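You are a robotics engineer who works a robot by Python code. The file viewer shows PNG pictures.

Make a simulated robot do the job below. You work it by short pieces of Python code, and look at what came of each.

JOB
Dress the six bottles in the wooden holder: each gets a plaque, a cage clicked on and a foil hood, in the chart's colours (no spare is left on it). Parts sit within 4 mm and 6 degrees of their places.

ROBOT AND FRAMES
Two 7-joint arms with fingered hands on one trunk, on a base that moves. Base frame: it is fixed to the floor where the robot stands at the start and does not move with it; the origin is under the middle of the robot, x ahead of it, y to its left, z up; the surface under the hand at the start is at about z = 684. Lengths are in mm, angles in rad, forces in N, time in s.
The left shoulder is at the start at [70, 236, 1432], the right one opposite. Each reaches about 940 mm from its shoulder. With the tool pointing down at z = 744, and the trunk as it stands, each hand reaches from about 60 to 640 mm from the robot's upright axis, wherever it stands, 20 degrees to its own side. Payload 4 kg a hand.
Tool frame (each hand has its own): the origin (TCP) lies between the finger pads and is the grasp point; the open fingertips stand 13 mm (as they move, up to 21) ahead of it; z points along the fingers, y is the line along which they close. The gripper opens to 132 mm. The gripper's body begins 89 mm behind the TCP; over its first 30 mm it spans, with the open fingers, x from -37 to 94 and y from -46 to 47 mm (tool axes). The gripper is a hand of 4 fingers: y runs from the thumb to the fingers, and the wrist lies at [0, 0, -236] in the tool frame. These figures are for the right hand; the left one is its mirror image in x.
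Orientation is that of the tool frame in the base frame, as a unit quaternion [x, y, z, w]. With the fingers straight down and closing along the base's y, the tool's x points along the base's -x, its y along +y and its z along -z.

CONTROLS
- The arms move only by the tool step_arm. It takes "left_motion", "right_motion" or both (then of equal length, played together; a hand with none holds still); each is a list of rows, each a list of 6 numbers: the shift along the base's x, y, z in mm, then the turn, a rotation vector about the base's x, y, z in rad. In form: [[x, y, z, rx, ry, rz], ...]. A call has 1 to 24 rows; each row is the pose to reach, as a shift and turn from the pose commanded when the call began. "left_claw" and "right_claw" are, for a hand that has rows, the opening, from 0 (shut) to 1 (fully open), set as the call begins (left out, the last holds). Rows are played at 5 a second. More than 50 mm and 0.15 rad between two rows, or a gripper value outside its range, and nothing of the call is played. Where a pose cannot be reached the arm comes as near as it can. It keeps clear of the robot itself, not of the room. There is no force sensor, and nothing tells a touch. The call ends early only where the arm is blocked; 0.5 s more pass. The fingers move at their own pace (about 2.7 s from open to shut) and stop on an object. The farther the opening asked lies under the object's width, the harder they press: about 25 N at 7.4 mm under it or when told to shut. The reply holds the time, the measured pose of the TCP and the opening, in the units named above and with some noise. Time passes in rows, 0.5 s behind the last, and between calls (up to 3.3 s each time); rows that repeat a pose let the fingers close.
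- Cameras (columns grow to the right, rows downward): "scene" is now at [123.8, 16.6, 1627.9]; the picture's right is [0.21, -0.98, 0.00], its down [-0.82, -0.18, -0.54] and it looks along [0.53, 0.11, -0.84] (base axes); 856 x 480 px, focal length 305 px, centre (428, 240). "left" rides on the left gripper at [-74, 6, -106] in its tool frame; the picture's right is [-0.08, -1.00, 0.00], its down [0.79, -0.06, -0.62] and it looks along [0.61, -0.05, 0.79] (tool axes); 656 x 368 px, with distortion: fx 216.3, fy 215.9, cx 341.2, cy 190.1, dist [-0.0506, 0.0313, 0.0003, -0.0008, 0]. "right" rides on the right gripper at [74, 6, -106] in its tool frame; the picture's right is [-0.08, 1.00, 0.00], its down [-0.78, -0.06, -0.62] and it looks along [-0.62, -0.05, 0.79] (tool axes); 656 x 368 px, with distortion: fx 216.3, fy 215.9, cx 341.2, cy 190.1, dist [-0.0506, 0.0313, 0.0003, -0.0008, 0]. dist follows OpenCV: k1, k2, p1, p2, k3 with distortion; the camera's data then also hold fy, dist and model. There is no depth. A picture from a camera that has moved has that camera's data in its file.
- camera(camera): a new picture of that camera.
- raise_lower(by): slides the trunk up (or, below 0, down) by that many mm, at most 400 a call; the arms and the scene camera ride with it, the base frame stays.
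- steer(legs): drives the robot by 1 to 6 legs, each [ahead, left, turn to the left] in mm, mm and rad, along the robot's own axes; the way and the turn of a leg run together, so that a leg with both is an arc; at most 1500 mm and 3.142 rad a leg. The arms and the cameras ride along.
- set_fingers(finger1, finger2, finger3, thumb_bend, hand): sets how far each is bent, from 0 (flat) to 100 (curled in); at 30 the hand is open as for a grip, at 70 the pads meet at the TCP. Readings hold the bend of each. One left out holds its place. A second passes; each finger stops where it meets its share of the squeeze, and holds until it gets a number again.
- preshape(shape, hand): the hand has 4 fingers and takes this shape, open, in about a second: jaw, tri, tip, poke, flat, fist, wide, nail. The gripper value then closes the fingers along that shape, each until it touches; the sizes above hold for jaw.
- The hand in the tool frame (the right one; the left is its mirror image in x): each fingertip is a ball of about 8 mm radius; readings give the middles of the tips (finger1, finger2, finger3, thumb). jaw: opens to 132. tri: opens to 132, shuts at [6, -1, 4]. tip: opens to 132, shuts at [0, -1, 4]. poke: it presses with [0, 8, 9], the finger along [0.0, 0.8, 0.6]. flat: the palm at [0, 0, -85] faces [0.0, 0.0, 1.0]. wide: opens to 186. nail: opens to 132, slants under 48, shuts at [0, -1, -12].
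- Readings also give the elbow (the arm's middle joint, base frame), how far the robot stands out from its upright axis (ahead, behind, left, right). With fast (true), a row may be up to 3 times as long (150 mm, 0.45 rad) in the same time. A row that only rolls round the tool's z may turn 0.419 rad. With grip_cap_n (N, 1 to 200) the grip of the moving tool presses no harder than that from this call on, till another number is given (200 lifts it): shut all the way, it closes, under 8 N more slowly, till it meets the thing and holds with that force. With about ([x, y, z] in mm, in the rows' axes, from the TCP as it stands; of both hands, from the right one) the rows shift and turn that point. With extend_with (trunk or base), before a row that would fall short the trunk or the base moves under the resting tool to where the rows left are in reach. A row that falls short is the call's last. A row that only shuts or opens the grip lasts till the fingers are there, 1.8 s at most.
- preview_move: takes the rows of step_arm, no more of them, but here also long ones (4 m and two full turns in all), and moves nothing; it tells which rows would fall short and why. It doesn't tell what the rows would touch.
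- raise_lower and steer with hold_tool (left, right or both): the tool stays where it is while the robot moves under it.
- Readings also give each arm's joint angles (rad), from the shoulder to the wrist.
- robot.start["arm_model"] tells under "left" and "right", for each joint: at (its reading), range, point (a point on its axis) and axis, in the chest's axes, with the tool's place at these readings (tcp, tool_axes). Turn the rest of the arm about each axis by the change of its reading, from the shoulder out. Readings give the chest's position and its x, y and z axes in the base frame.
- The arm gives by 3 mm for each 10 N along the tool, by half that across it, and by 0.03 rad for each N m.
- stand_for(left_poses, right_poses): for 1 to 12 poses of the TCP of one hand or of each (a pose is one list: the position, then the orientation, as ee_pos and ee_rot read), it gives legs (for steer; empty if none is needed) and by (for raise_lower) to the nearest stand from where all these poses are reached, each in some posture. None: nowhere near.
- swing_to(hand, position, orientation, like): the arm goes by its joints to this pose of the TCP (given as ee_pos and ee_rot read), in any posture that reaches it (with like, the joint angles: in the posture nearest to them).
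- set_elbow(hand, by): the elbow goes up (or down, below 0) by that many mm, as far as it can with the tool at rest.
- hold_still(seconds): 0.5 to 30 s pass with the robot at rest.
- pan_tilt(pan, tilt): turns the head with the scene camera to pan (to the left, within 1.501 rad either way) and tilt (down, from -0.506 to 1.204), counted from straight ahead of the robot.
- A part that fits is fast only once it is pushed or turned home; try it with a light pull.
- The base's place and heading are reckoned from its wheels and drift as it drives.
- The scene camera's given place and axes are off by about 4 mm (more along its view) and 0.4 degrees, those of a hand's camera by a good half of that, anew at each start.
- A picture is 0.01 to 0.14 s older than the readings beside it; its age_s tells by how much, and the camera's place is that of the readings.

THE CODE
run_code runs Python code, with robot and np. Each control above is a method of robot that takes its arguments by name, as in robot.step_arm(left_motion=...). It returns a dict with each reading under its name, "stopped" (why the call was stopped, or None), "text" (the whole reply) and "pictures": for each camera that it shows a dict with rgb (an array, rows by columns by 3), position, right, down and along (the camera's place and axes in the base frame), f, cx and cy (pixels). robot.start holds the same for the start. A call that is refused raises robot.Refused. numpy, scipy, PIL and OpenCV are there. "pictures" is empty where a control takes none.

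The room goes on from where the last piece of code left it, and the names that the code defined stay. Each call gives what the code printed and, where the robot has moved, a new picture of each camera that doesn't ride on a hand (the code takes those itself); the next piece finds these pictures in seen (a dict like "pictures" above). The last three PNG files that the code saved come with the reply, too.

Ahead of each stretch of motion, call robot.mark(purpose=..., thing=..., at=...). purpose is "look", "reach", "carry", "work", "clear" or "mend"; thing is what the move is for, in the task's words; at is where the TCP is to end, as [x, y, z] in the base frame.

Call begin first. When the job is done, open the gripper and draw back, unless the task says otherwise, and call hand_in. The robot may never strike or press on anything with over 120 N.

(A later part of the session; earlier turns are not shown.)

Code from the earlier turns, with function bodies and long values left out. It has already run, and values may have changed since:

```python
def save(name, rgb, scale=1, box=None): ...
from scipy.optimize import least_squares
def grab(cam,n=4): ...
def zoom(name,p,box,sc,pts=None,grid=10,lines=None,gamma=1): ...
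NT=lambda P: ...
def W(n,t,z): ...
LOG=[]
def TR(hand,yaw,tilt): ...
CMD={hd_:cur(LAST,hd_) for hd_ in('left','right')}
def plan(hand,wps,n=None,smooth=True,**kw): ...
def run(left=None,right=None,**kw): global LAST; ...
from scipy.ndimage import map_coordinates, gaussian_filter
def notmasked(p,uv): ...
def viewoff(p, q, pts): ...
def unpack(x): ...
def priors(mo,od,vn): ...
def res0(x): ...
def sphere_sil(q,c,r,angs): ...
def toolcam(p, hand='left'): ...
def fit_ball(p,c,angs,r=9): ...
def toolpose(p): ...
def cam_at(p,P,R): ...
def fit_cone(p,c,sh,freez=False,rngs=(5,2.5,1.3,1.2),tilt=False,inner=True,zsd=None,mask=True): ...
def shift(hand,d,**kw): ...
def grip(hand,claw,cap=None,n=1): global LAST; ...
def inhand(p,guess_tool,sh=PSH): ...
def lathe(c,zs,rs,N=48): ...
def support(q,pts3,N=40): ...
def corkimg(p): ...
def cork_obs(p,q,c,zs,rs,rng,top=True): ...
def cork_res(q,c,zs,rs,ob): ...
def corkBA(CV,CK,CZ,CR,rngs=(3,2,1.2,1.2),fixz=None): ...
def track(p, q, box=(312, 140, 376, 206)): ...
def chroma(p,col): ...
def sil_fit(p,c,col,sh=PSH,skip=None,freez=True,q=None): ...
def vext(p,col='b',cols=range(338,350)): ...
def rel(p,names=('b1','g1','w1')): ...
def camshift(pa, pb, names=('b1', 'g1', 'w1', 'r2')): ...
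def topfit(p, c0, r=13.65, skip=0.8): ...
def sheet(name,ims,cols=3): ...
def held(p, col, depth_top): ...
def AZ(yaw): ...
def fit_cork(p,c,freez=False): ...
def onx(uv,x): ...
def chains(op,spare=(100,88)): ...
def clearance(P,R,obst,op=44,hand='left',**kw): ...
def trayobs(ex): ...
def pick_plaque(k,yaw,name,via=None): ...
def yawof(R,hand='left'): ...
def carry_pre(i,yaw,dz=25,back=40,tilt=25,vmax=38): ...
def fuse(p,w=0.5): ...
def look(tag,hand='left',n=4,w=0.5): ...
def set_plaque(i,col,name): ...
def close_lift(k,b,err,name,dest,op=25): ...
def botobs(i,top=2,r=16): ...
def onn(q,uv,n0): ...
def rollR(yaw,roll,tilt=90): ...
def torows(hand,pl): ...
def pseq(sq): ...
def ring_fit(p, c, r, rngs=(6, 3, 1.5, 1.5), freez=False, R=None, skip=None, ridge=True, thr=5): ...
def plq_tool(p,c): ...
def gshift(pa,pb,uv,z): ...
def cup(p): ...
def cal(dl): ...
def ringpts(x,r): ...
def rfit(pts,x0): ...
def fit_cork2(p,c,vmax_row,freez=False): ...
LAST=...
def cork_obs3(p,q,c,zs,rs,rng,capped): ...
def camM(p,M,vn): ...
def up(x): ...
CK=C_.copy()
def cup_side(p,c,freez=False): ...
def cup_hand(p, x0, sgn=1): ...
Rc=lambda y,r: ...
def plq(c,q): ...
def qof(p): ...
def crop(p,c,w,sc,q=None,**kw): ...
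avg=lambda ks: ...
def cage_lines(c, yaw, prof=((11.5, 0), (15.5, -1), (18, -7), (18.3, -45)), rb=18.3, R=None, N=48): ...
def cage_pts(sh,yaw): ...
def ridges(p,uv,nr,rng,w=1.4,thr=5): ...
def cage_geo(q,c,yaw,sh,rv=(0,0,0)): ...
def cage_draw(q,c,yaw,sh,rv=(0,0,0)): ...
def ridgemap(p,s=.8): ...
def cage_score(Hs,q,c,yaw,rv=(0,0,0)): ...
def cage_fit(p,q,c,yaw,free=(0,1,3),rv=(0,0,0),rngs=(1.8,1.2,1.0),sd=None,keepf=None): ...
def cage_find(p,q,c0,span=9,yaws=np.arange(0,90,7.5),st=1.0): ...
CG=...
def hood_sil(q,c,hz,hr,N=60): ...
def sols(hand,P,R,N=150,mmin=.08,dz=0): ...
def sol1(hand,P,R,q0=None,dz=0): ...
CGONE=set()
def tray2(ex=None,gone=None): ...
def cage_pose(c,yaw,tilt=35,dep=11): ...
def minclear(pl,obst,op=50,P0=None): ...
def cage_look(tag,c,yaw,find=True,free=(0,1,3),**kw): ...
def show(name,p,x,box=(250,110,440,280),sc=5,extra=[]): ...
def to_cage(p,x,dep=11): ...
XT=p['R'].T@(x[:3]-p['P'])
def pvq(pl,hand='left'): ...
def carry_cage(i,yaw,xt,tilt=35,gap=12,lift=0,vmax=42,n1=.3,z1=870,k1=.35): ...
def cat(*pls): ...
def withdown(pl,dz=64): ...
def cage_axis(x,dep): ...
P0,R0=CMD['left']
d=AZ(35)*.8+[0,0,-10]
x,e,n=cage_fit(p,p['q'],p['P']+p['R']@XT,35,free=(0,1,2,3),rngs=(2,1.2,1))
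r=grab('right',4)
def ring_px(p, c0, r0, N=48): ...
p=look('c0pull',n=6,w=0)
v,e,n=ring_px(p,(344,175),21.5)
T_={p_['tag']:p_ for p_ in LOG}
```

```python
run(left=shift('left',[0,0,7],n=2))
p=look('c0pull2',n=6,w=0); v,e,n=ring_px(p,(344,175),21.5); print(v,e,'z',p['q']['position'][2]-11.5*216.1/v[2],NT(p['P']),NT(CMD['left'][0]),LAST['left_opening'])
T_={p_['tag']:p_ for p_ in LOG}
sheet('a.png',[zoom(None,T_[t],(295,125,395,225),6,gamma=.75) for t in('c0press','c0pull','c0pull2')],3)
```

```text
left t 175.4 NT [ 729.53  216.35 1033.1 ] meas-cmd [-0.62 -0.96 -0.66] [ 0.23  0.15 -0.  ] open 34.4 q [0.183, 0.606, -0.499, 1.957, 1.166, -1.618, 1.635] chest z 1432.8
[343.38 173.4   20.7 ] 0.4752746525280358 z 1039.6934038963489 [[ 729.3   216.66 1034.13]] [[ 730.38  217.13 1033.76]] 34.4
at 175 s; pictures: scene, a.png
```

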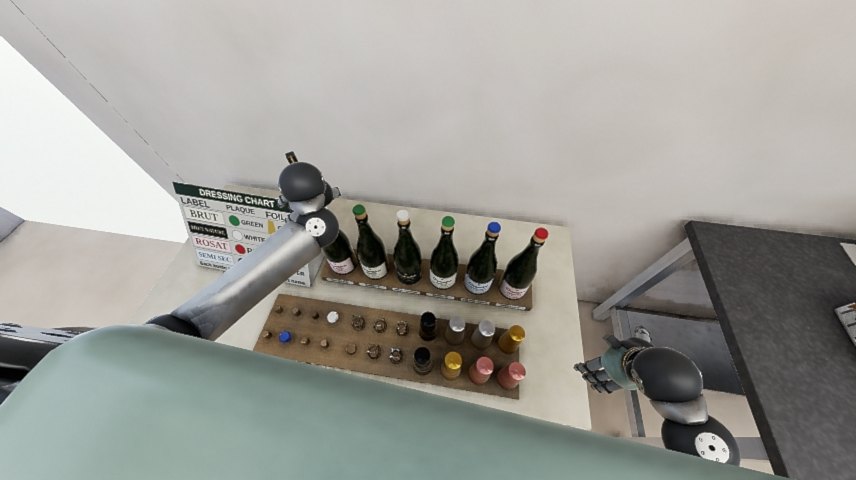

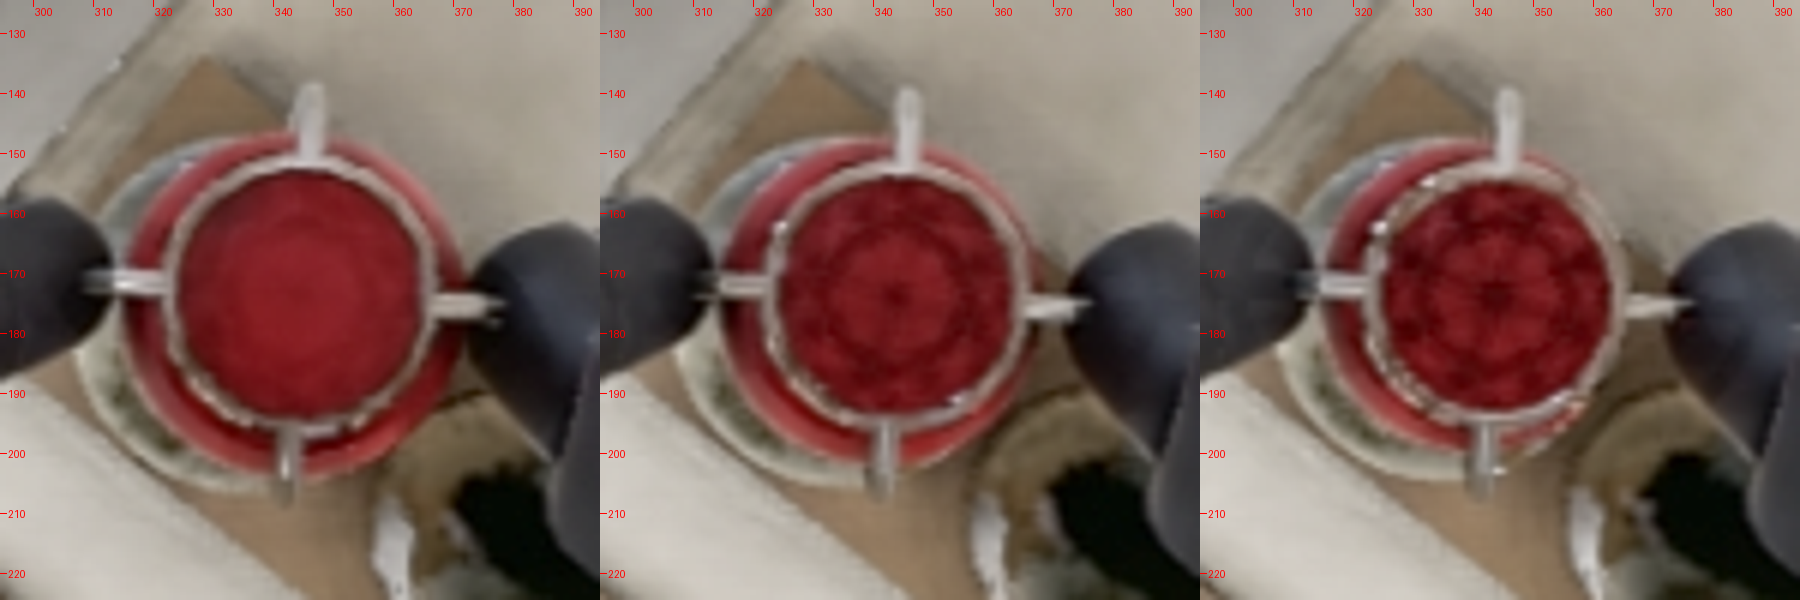

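```python
robot.mark(purpose='work',thing='cage',at=[float(v) for v in CMD['left'][0]-[0,0,22]])
run(left=shift('left',[0,0,16],n=3),left_claw=27/132)
print(LAST['left_fingertips'],LAST['left_bend'])
p=look('c0tight',n=6,w=0); v,e,n=ring_px(p,(344,175),21.); print(v,e,'z',p['q']['position'][2]-11.5*216.1/v[2],NT(p['P']),NT(CMD['left'][0]),LAST['left_opening'])
T_={p_['tag']:p_ for p_ in LOG}
sheet('a.png',[zoom(None,T_[t],(285,115,405,235),6,gamma=.75) for t in('c0pull2','c0tight')],2)
```

```text
left t 176.5 NT [ 728.49  215.9  1050.  ] meas-cmd [-1.52 -1.66  0.24] [ 0.26  0.17 -0.1 ] open 34.1 q [0.22, 0.665, -0.541, 1.99, 1.152, -1.677, 1.693] chest z 1432.8
[[-22.9, 78.6, 4.4], [-0.9, 25.6, 3.9], [23.7, 77.8, 3.7], [-0.6, -24.9, 2.8]] [26.0, 60.0, 26.0, 60.0]
[342.77 173.62  20.9 ] 0.38144496561282537 z 1056.7383877789355 [[ 728.62  216.31 1050.02]] [[ 730.38  217.13 1049.76]] 34.1
at 176 s; pictures: scene, a.png
```

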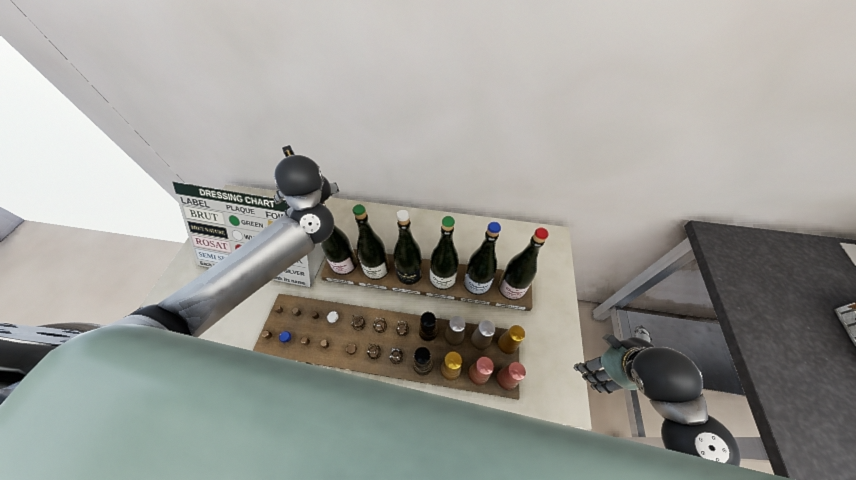

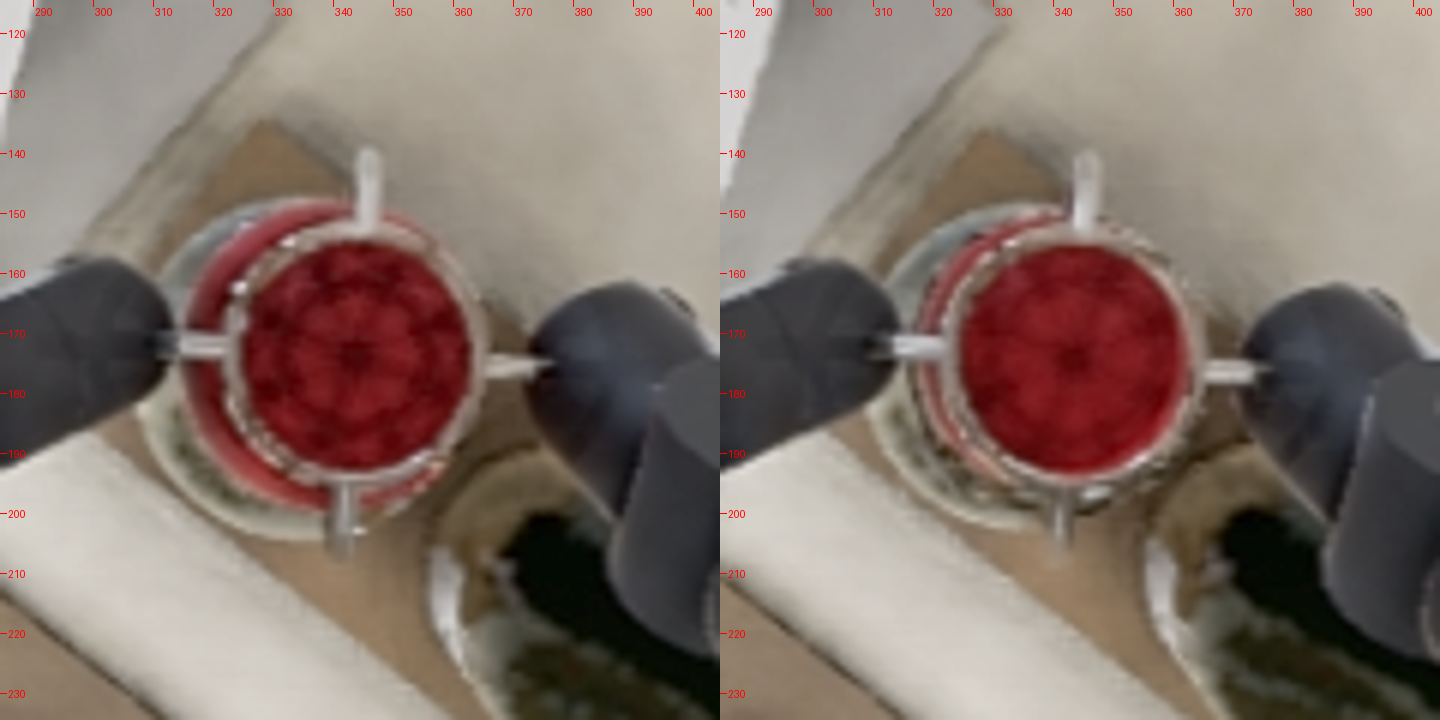

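```python
P0,R0=CMD['left']; zs=[1040,1030,1023,1018,1014,1014]
pl=(np.array([np.r_[P0[:2]-AZ(35)[:2]*.3,z] for z in zs]),np.array([R0]*len(zs)))
run(left=pl)
print(LAST['left_fingertips'],LAST['left_bend'])
p=look('c0press2',n=8,w=0); v,e,n=ring_px(p,(344,175),22.); print(v,e,'z',p['q']['position'][2]-11.5*216.1/v[2],NT(p['P']),NT(CMD['left'][0]),LAST['left_opening'])
T_={p_['tag']:p_ for p_ in LOG}
sheet('a.png',[zoom(None,T_[t],(285,115,405,235),6,gamma=.75) for t in('c0press','c0press2')],2)
```

```text
left t 177.9 NT [ 730.29  217.3  1019.9 ] meas-cmd [0.07 0.37 5.9 ] [ 0.35 -0.2  -0.23] open 34.2 q [0.145, 0.522, -0.428, 1.923, 1.162, -1.545, 1.56] chest z 1431.8
[[-23.6, 77.9, 3.6], [-0.5, 25.3, 3.8], [23.7, 77.8, 3.7], [-0.6, -24.9, 2.8]] [27.0, 60.0, 26.0, 60.0]
[343.68 173.75  21.91] 0.23663016369327927 z 1031.683224930898 [[ 729.51  217.37 1019.48]] [[ 730.13  216.96 1014.  ]] 34.2
at 178 s; pictures: scene, a.png
```

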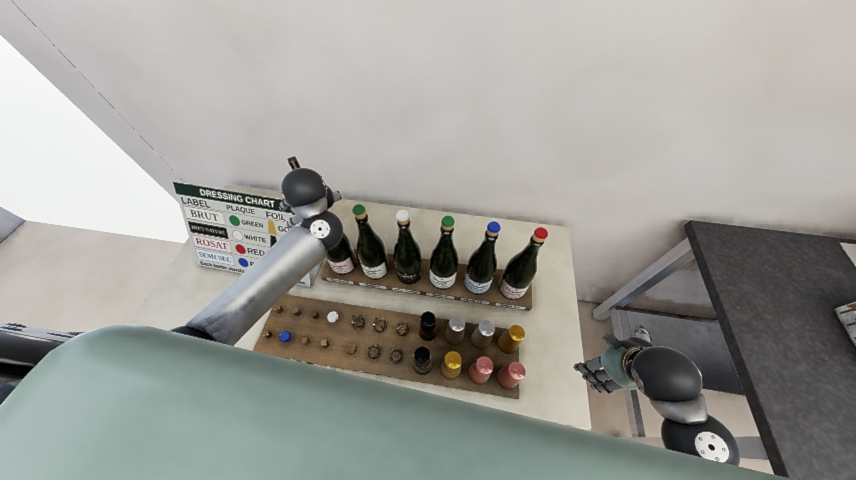

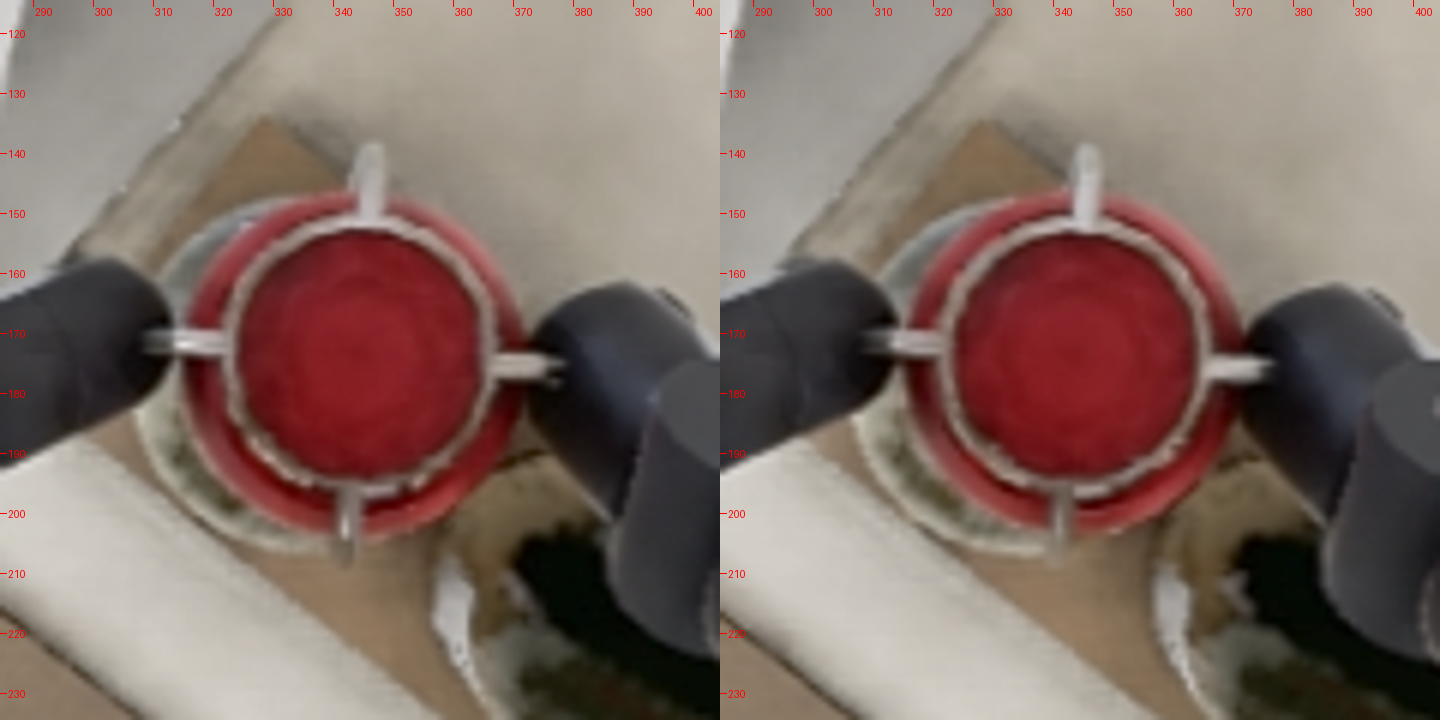

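```python
P0,R0=CMD['left']; zs=[1020,1023,1027,1031]
pl=(np.array([np.r_[P0[:2],z] for z in zs]),np.array([R0]*len(zs)))
run(left=pl,left_claw=32/132)
print(LAST['left_fingertips'],LAST['left_bend'])
p=look('c0pull3',n=8,w=0); v,e,n=ring_px(p,(344,175),21.); print(v,e,'z',p['q']['position'][2]-11.5*216.1/v[2],NT(p['P']),NT(CMD['left'][0]),LAST['left_opening'])
T_={p_['tag']:p_ for p_ in LOG}
sheet('a.png',[zoom(None,T_[t],(285,115,405,235),5,gamma=.75) for t in('c0press2','c0pull3','c0pull2')],3)
```

```text
left t 179.1 NT [ 729.23  217.57 1032.2 ] meas-cmd [-1.03  0.37  1.2 ] [ 0.09  0.2  -0.02] open 33.8 q [0.176, 0.588, -0.48, 1.951, 1.166, -1.609, 1.613] chest z 1431.7
[[-23.6, 77.9, 3.6], [-0.2, 25.3, 3.8], [23.7, 77.8, 3.7], [-0.7, -26.0, 4.4]] [27.0, 60.0, 26.0, 60.0]
[343.72 173.08  21.08] 0.4621323601042526 z 1039.913303951704 [[ 728.78  217.51 1032.17]] [[ 730.13  216.96 1031.  ]] 33.8
at 179 s; pictures: scene, a.png
```

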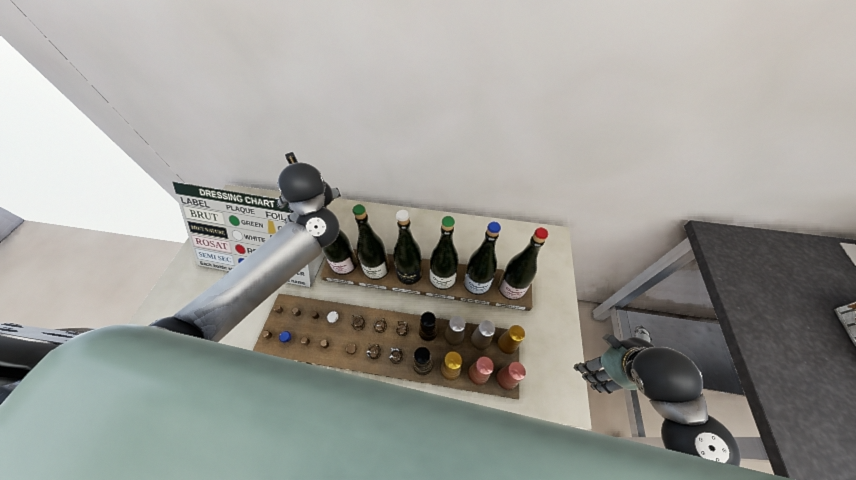

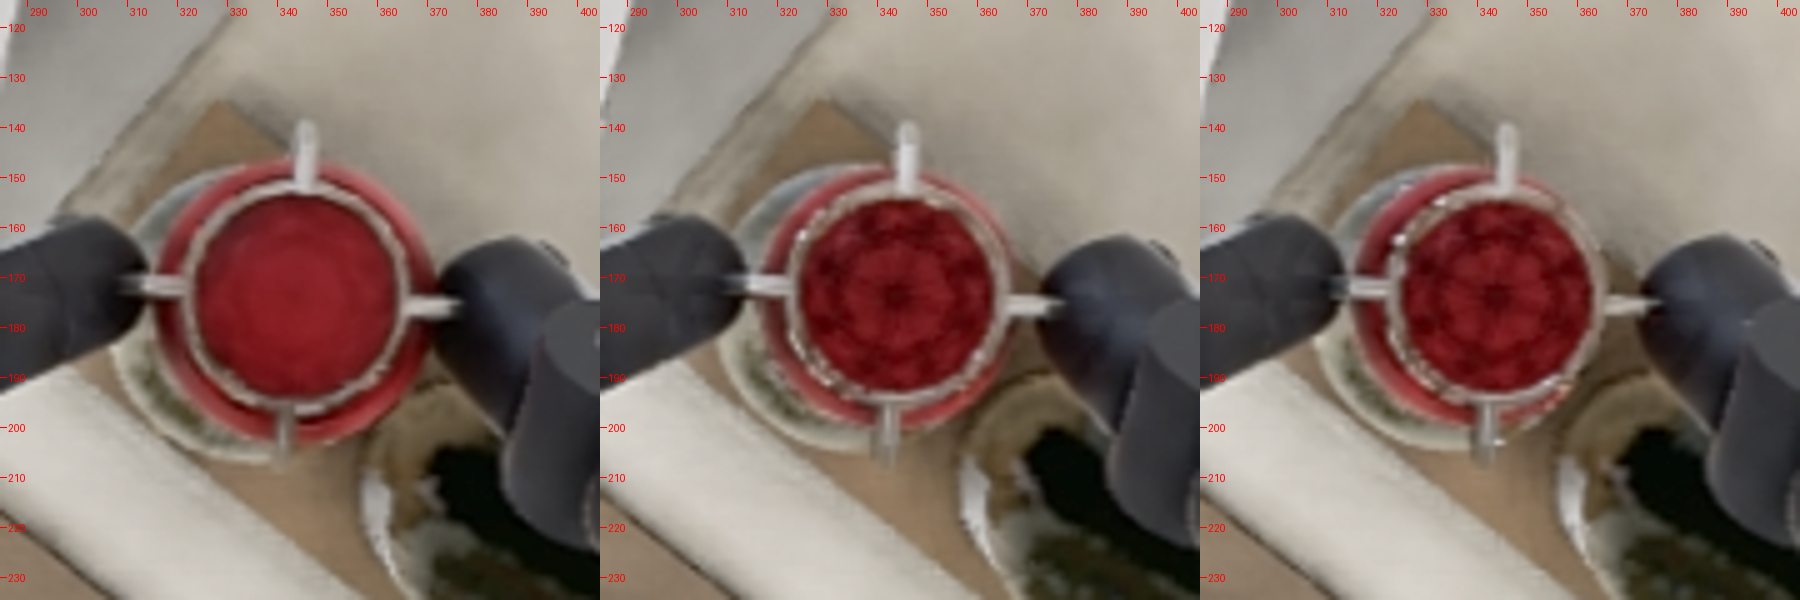

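```python
robot.mark(purpose='mend',thing='cage',at=[float(v) for v in CMD['left'][0]+[0,0,50]])
P0,R0=CMD['left']; XT2=XT+np.array([-1.0,-.3,0.3])
cc=P0+R0@XT2; R1=TR('left',45,35); P1=cc+[0,0,52]-R1@XT2
pl=plan('left',[(P1,R1)],vmax=16,v0=10,v1=8,acc=8); r_=pvq(withdown(pl,72)); print(r_,len(pl[0]))
if r_=='ok':
    run(left=pl,left_claw=27/132)
    p=look('c0clear',n=8,w=0.3); v,e,n=ring_px(p,(344,175),21.); print(v,e,NT(p['P']),NT(CMD['left'][0]),LAST['left_opening'])
    x,e,n=cage_fit(p,p['q'],p['P']+p['R']@XT2,45,free=(0,1,2,3,4,5),rngs=(2,1.2,1)); print(p['R'].T@(x[:3]-p['P']),XT,x[3:],e,n,NT(x[:3]))
    show('a.png',p,x,box=(285,115,405,235),sc=7,extra=plq(CK[0],p['q']))
```

```text
ok 5
left t 180.5 NT [ 730.58  217.22 1085.8 ] meas-cmd [0.02 0.63 2.8 ] [ 0.35 -0.   -0.24] open 33.5 q [0.443, 0.833, -0.792, 2.002, 1.084, -1.88, 2.072] chest z 1431.4
[343.89 172.48  21.28] 0.25297393914162924 [[ 730.15  217.54 1085.01]] [[ 730.41  216.61 1083.  ]] 33.5
[-6.92  0.48 -4.63] [-5.56  0.24 -5.23] [46.16 -1.55  0.24] 0.2866628340463574 117 [[ 731.96  219.98 1092.78]]
at 181 s; pictures: scene, a.png
```

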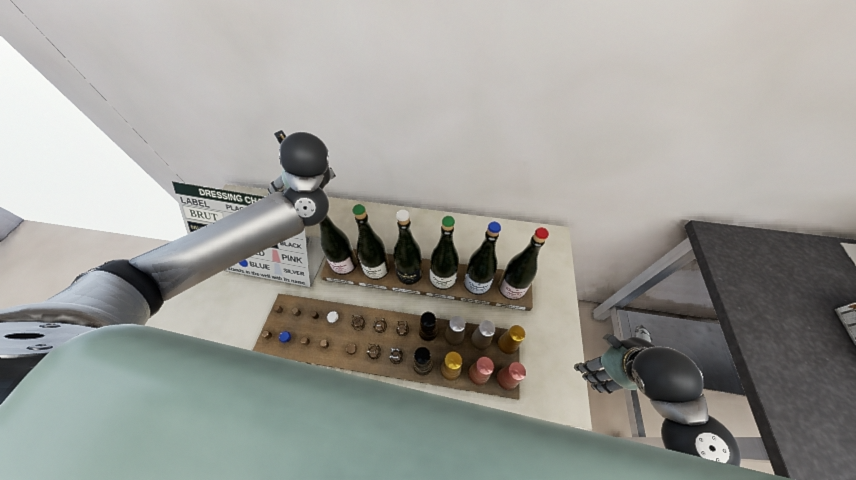

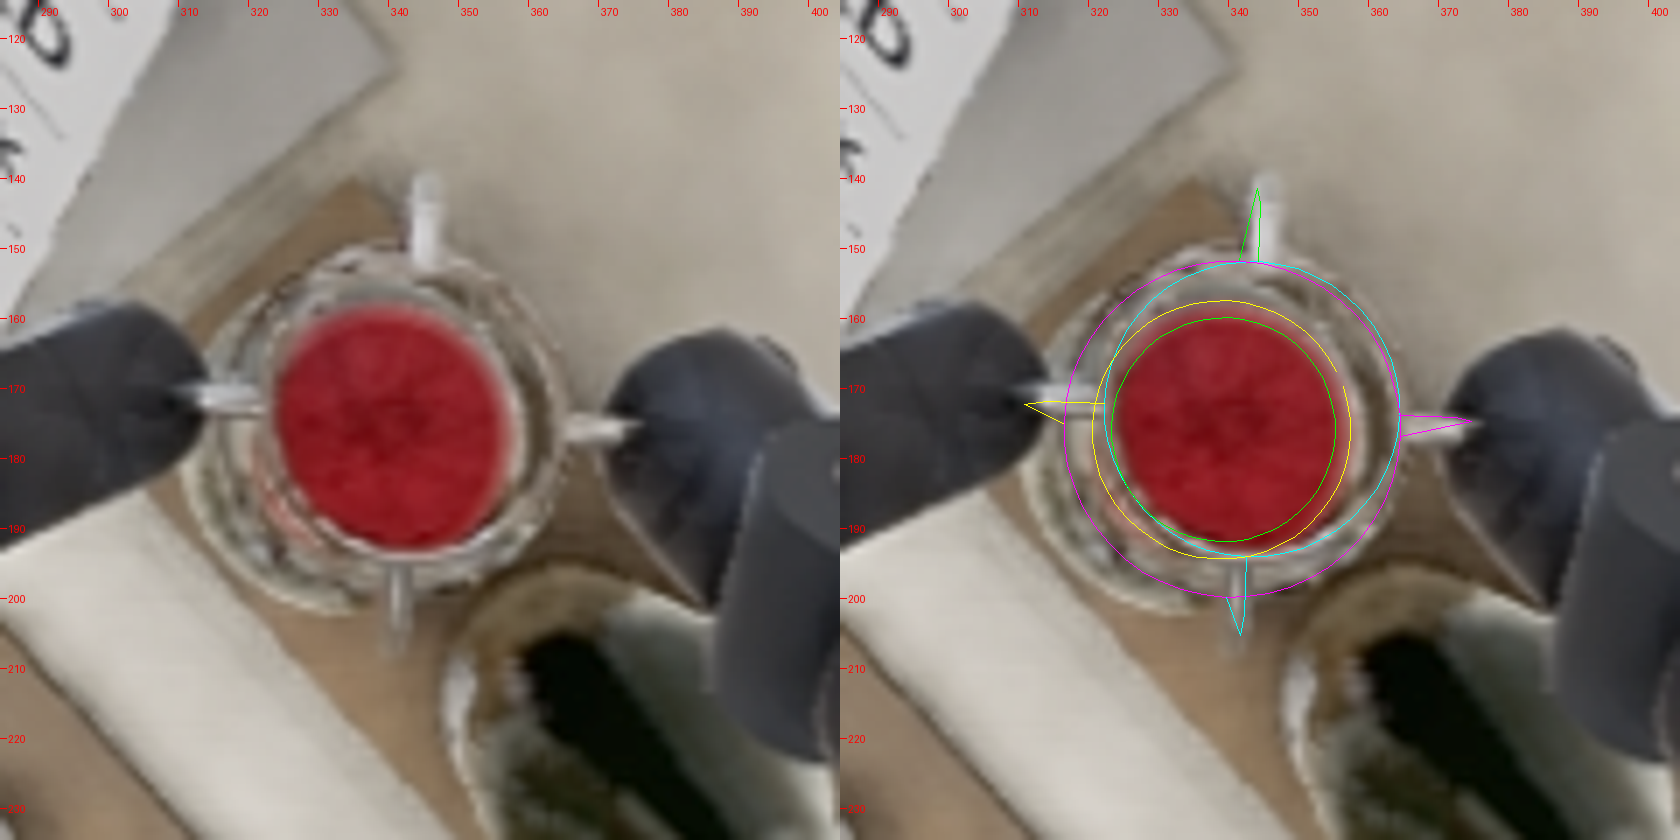

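```python
robot.mark(purpose='work',thing='cage',at=[float(v) for v in np.r_[CMD['left'][0][:2],1019]])
mid=(x[:3]+cage_axis(x,47.6))/2; d=(CK[0]-mid); print(NT(d))
P0,R0=CMD['left']; zs=[1076,1064,1050,1037,1027,1020,1015,1011,1011]
pl=(np.array([np.r_[P0[:2]+d[:2],z] for z in zs]),np.array([R0]*len(zs)))
run(left=pl)
print(LAST['left_fingertips'],LAST['left_bend'])
p=look('c0press3',n=8,w=0); v,e,n=ring_px(p,(344,175),22.); print(v,e,'z',p['q']['position'][2]-11.5*216.1/v[2],NT(p['P']),NT(CMD['left'][0]),LAST['left_opening'])
print(LAST['text'][:1500])
T_={p_['tag']:p_ for p_ in LOG}
sheet('a.png',[zoom(None,T_[t],(285,115,405,235),6,gamma=.75) for t in('c0press2','c0press3')],2)
```

```text
[[ -0.56  -0.26 -41.26]]
left t 182.5 NT [ 728.97  215.36 1016.1 ] meas-cmd [-0.61 -1.18  5.1 ] [ 0.44 -0.37 -0.27] open 33.6 q [0.305, 0.696, -0.724, 1.873, 1.164, -1.677, 1.957] chest z 1430.6
[[-23.0, 76.5, 4.4], [-0.2, 25.3, 3.8], [23.7, 77.8, 3.7], [0.1, -25.2, 2.6]] [27.0, 60.0, 26.0, 60.0]
[343.48 172.29  22.61] 0.1531863767780468 z 1031.7561190573253 [[ 729.13  215.89 1016.08]] [[ 729.85  216.35 1011.  ]] 33.6
time_s: 182.5
left_ee_pos: [652.5, 389.9, 1016.1]
left_ee_rot: [-0.47, 0.828, 0.15, 0.266]
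left_opening: 33.6
left_shape: tip
left_bend: [27.0, 60.0, 26.0, 60.0]
left_fingertips: [[-23.0, 76.5, 4.4], [-0.2, 25.3, 3.8], [23.7, 77.8, 3.7], [0.1, -25.2, 2.6]]
left_joint angles: [0.305, 0.696, -0.724, 1.873, 1.164, -1.677, 1.957]
left_elbow: [278.3, 372.0, 1168.4]
right_ee_pos: [598.4, -363.8, 951.8]
right_ee_rot: [-0.496, 0.841, -0.157, 0.148]
right_opening: 132.0
right_shape: jaw
right_bend: [30.0, 30.0, 30.0, 30.0]
right_fingertips: [[23.3, 74.7, 4.3], [0.4, 73.4, 5.2], [-22.2, 73.9, 4.7], [0.6, -74.5, 4.7]]
right_joint angles: [-0.574, 0.136, 0.255, 2.344, -0.478, -1.372, -2.044]
right_elbow: [160.7, -400.1, 1128.7]
left joints allow a turn about the tool's z of: [6.283, -1.222]
trunk travel left (down, up): [-911.0, 29.0]
robot x, y, heading: [195.4, -95.6, 0.199]
stands out: [589.0, 288.0, 526.0, 402.0]
chest position: [191.2, -96.6, 1430.6]
chest axes: [[0.981, 0.194, -0.0005], [-0.194, 0.981, 0.0001], [0.0005, 0.0, 1.0]]
head pan, tilt: [0.211, 0.997]
at 183 s; pictures: scene, a.png
```

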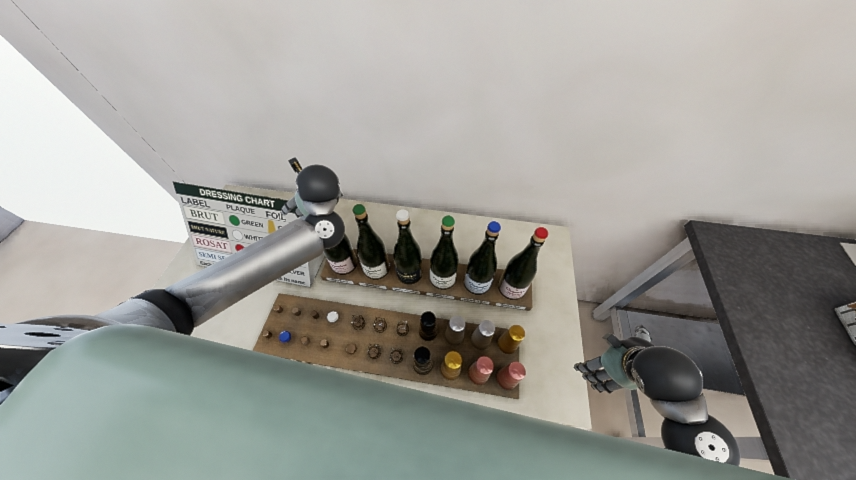

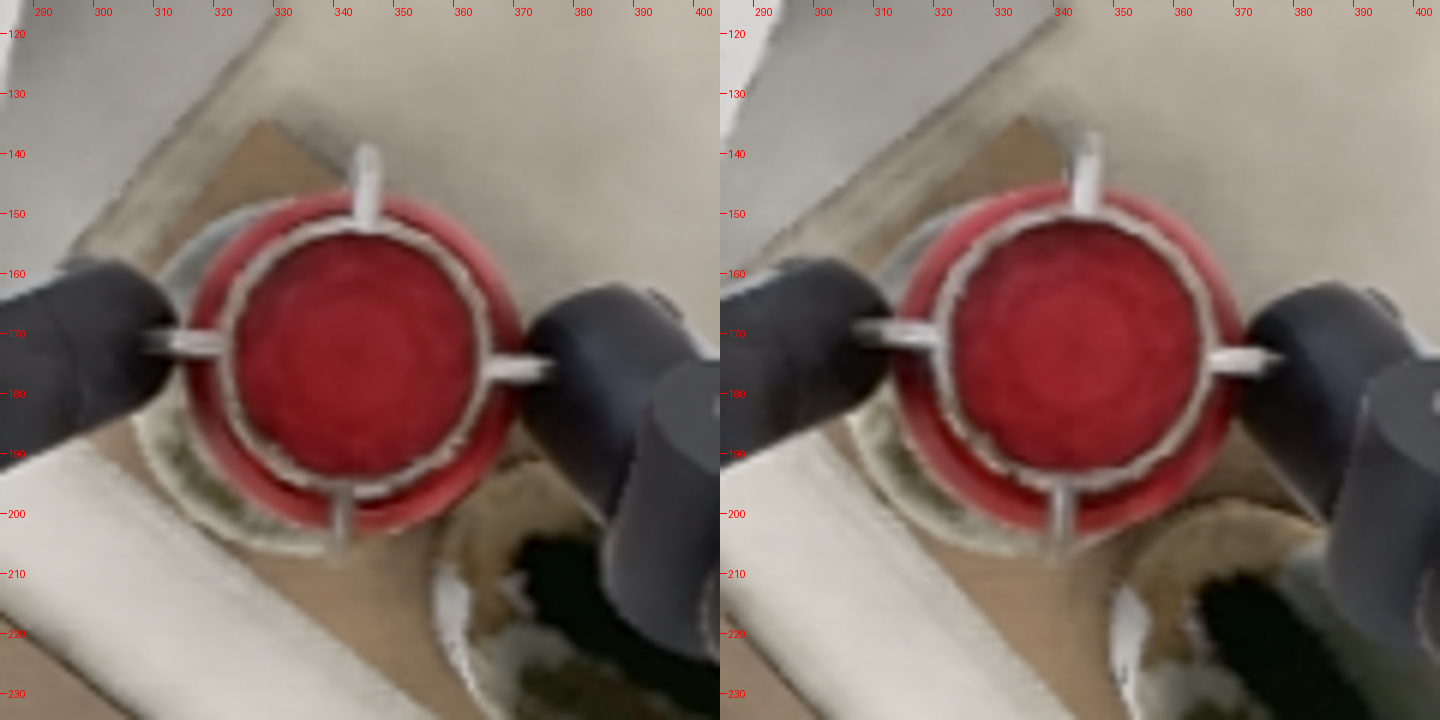

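```python
def rim_px(p,c0,r0,ch=lambda a:a[...,0]-a[...,1],N=72):
    v=np.array([c0[0],c0[1],r0],float); a=np.linspace(0,2*np.pi,N,endpoint=False); nr=np.c_[np.cos(a),np.sin(a)]
    g=ch(np.asarray(p['rgb']).astype(float))
    for rng in(2.5,1.5,1.2):
        ss=np.arange(-rng,rng+.01,.1); P=v[:2]+nr[:,None]*(v[2]+ss)[None,:,None]
        pr=lambda o:map_coordinates(g,[(P+nr[:,None]*o)[:,:,1],(P+nr[:,None]*o)[:,:,0]],order=3)
        r=pr(-.8)-pr(.8); i=r.argmax(1); e=P[np.arange(N),i]; ok=r.max(1)>8
        s_=least_squares(lambda v:(np.linalg.norm(e-v[:2],axis=1)-v[2])[ok]/.25,v,loss='cauchy'); v=s_.x
    return v
P0,R0=CMD['left']; zs=[1014,1017,1019.5]
run(left=(np.array([np.r_[P0[:2],z] for z in zs]),np.array([R0]*len(zs))),left_claw=33.5/132)
p=look('c0pull4',n=8,w=0); T_={p_['tag']:p_ for p_ in LOG}
for t,r0 in(('c0in',26.5),('c0press',28.5),('c0pull',26.8),('c0press2',28.2),('c0pull3',25.6),('c0press3',29),('c0pull4',28)):
    v,e,n=ring_px(T_[t],(344,174),21.7); w=rim_px(T_[t],v[:2],r0); print(t,v,w,'ratio %.3f'%(v[2]/w[2]),'Pz %.1f'%T_[t]['P'][2])
sheet('a.png',[zoom(None,T_[t],(285,115,405,235),6,gamma=.75) for t in('c0press3','c0pull4')],2)
```

```text
left t 183.6 NT [ 726.92  216.61 1018.4 ] meas-cmd [-2.91 -0.48 -1.1 ] [ 0.13  0.16 -0.29] open 34.2 q [0.312, 0.712, -0.737, 1.888, 1.161, -1.698, 1.97] chest z 1430.5
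c0in [344.32 176.59  21.7 ] [343.82 174.21  27.24] ratio 0.797 Pz 1027.4
c0press [344.22 173.94  22.37] [343.41 175.29  28.85] ratio 0.775 Pz 1018.4
c0pull [343.65 173.78  21.52] [341.4  174.82  27.35] ratio 0.787 Pz 1025.8
c0press2 [343.68 173.74  21.91] [343.35 174.87  28.54] ratio 0.768 Pz 1019.5
c0pull3 [343.72 173.05  21.06] [342.72 174.09  26.39] ratio 0.798 Pz 1032.2
c0press3 [343.46 172.29  22.62] [342.47 174.39  29.39] ratio 0.769 Pz 1016.1
c0pull4 [344.04 169.7   22.23] [343.22 171.87  29.02] ratio 0.766 Pz 1018.6
at 184 s; pictures: scene, a.png
```

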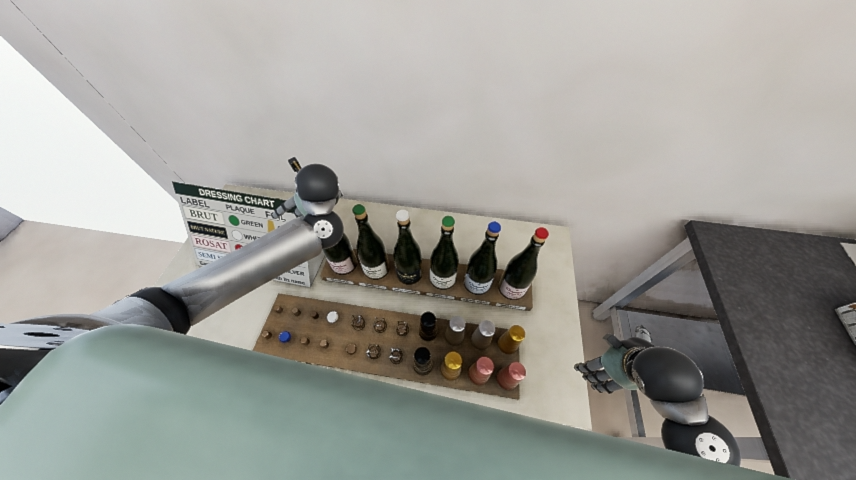

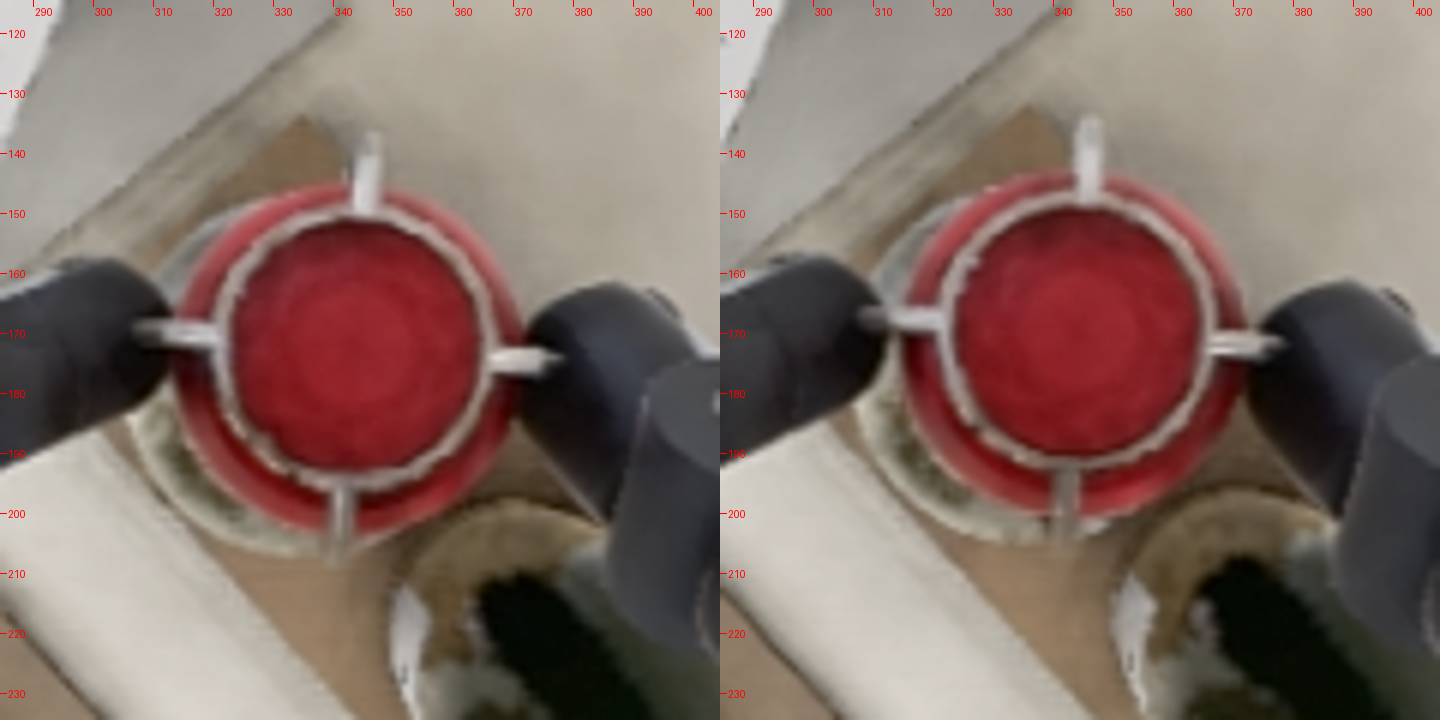

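```python
def meas(t,r0=28.5,ch=None):
    p=look(t,n=8,w=0); v,e,n=ring_px(p,(344,171),22); w=rim_px(p,v[:2]+[-1,2],r0) if ch is None else rim_px(p,v[:2]+[-1,2],r0,ch)
    print(t,v,w,'ratio %.3f'%(v[2]/w[2]),'plaque dist %.2f'%(16.4*216.1/w[2]),'Pz %.1f lag %.1f'%(p['P'][2],p['P'][2]-CMD['left'][0][2])); return p
run(left=shift('left',[0,0,2],n=1)); pa=meas('c0pull5')
robot.mark(purpose='clear',thing='cage',at=[float(v) for v in CMD['left'][0]])
grip('left',48/132); pb=meas('c0rel')
sheet('a.png',[zoom(None,p_,(285,115,405,235),6,gamma=.75) for p_ in(pa,pb)],2)
```

```text
left t 184.3 NT [ 727.25  215.5  1021.1 ] meas-cmd [-2.31 -1.48 -0.4 ] [ 0.19  0.07 -0.31] open 34.0 q [0.318, 0.719, -0.742, 1.894, 1.157, -1.705, 1.977] chest z 1430.6
c0pull5 [343.74 170.37  21.71] [342.86 172.41  28.36] ratio 0.766 plaque dist 124.98 Pz 1021.2 lag -0.3
grip t 186.0 None open 46.9 [[-22.9, 101.1, -11.2], [-0.3, 32.2, 6.0], [22.7, 102.7, -12.1], [0.2, -34.0, 4.2]] [2.0, 55.0, 0.0, 56.0]
c0rel [344.42 170.29  21.53] [343.37 172.34  28.15] ratio 0.765 plaque dist 125.89 Pz 1021.8 lag 0.3
at 186 s; pictures: scene, a.png
```

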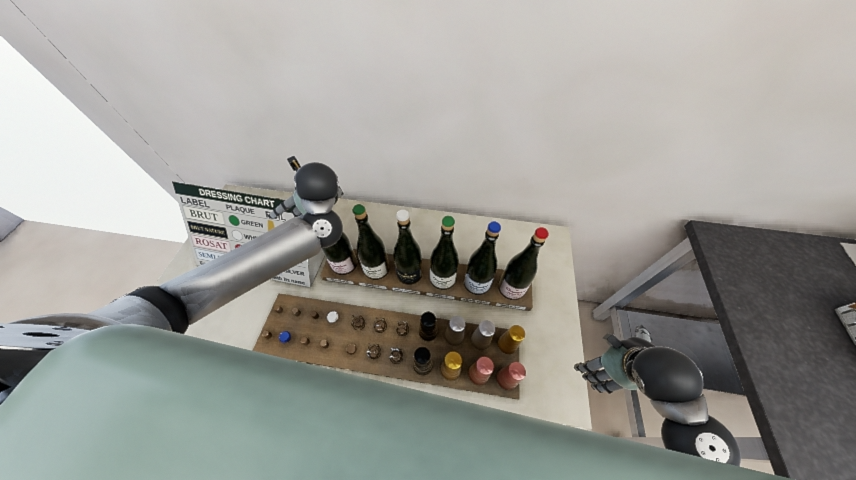

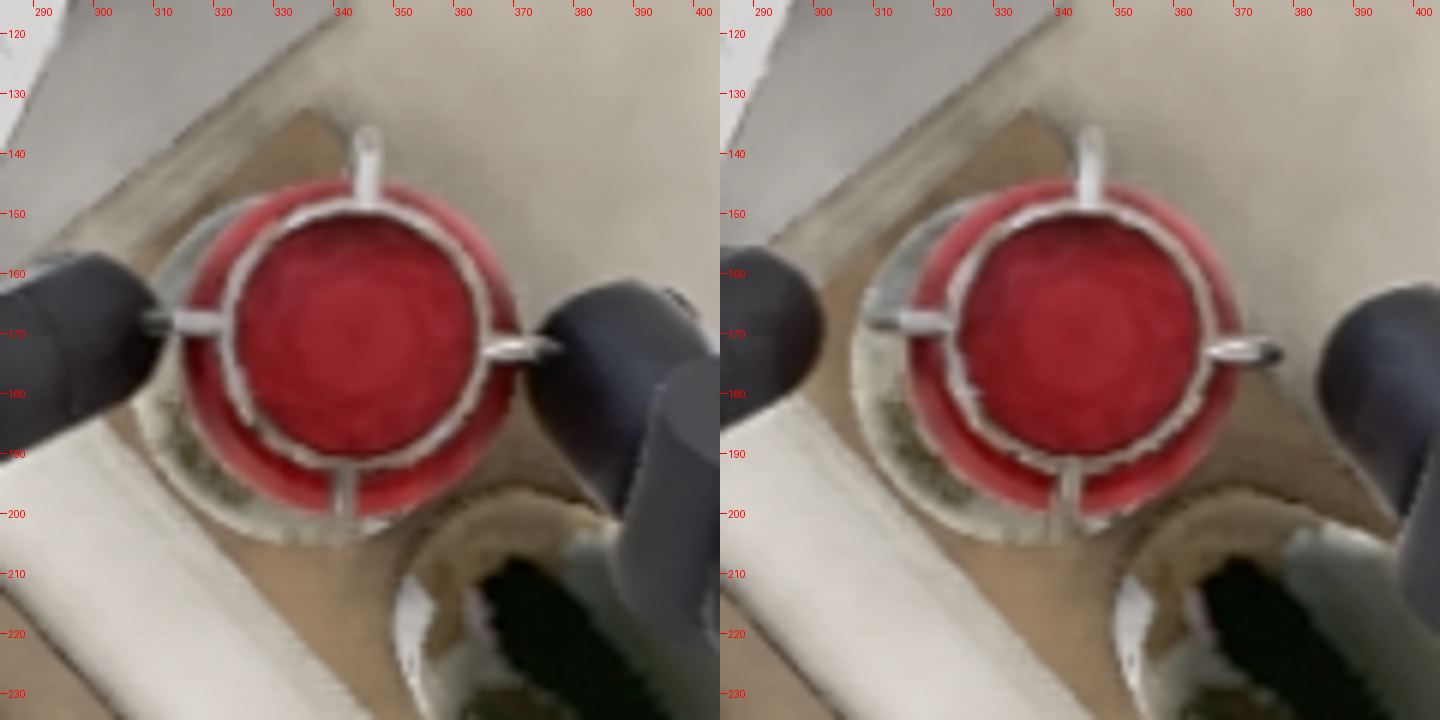

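```python
CGONE.add((0,0)); DEP=13
def to_hover(kk,yaw,tilt=35,k1=.3):
    P0,R0=CMD['left']; y0=yawof(R0); Pg,Rg=cage_pose(CG[kk][0],yaw,tilt,DEP); a=NT(P0)[0]; e=NT(Pg)[0]; f=lambda u,v,k:u+(v-u)*k
    wps=[(P0-R0[:,2]*28+[0,0,3],R0),(W(640,f(a[1],e[1],.35),1010),TR('left',f(y0,yaw,k1),tilt)),(W(f(e[0],640,.35),f(a[1],e[1],.88),860),TR('left',f(y0,yaw,.88),tilt)),(Pg+[0,0,30],Rg)]
    return plan('left',wps,vmax=46,v0=12,v1=7,acc=11),Pg,Rg
def obs_all(ex=None,exb=None):
    o=tray2(ex)
    if exb is not None: o.pop('n%d'%exb)
    return o
pl,Pg,Rg=to_hover((1,0),53.5)
print(minclear(pl,obs_all((1,0),0)),clearance(Pg,Rg,tray2((1,0)),op=50,spare=(100,88,78)),len(pl[0])); r_=pvq(withdown(pl,30)); print(r_)
if r_=='ok':
    robot.mark(purpose='reach',thing='cage',at=[float(v) for v in Pg])
    run(left=pl)
    p,x=cage_look('c1hover',*CG[(1,0)]); show('a.png',p,x)
```

```text
(np.float64(25.4), 'n1', np.float64(2.5)) (np.float64(8.786521534998194), (1, 1)) 13
ok
left t 189.8 NT [538.95 118.27 757.9 ] meas-cmd [-1.77 -0.05 -0.39] [ 0.06  0.22 -0.59] open 46.9 q [0.026, 0.48, -1.145, 1.508, 1.11, -1.248, 2.662] chest z 1431.4
c1hover cage [541.92 119.35 737.6 ] yaw 53.4 tilt [0. 0.] score 4.8 res 0.29 n 118 P [539.56 117.88 758.86]
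at 190 s; pictures: scene, a.png
```

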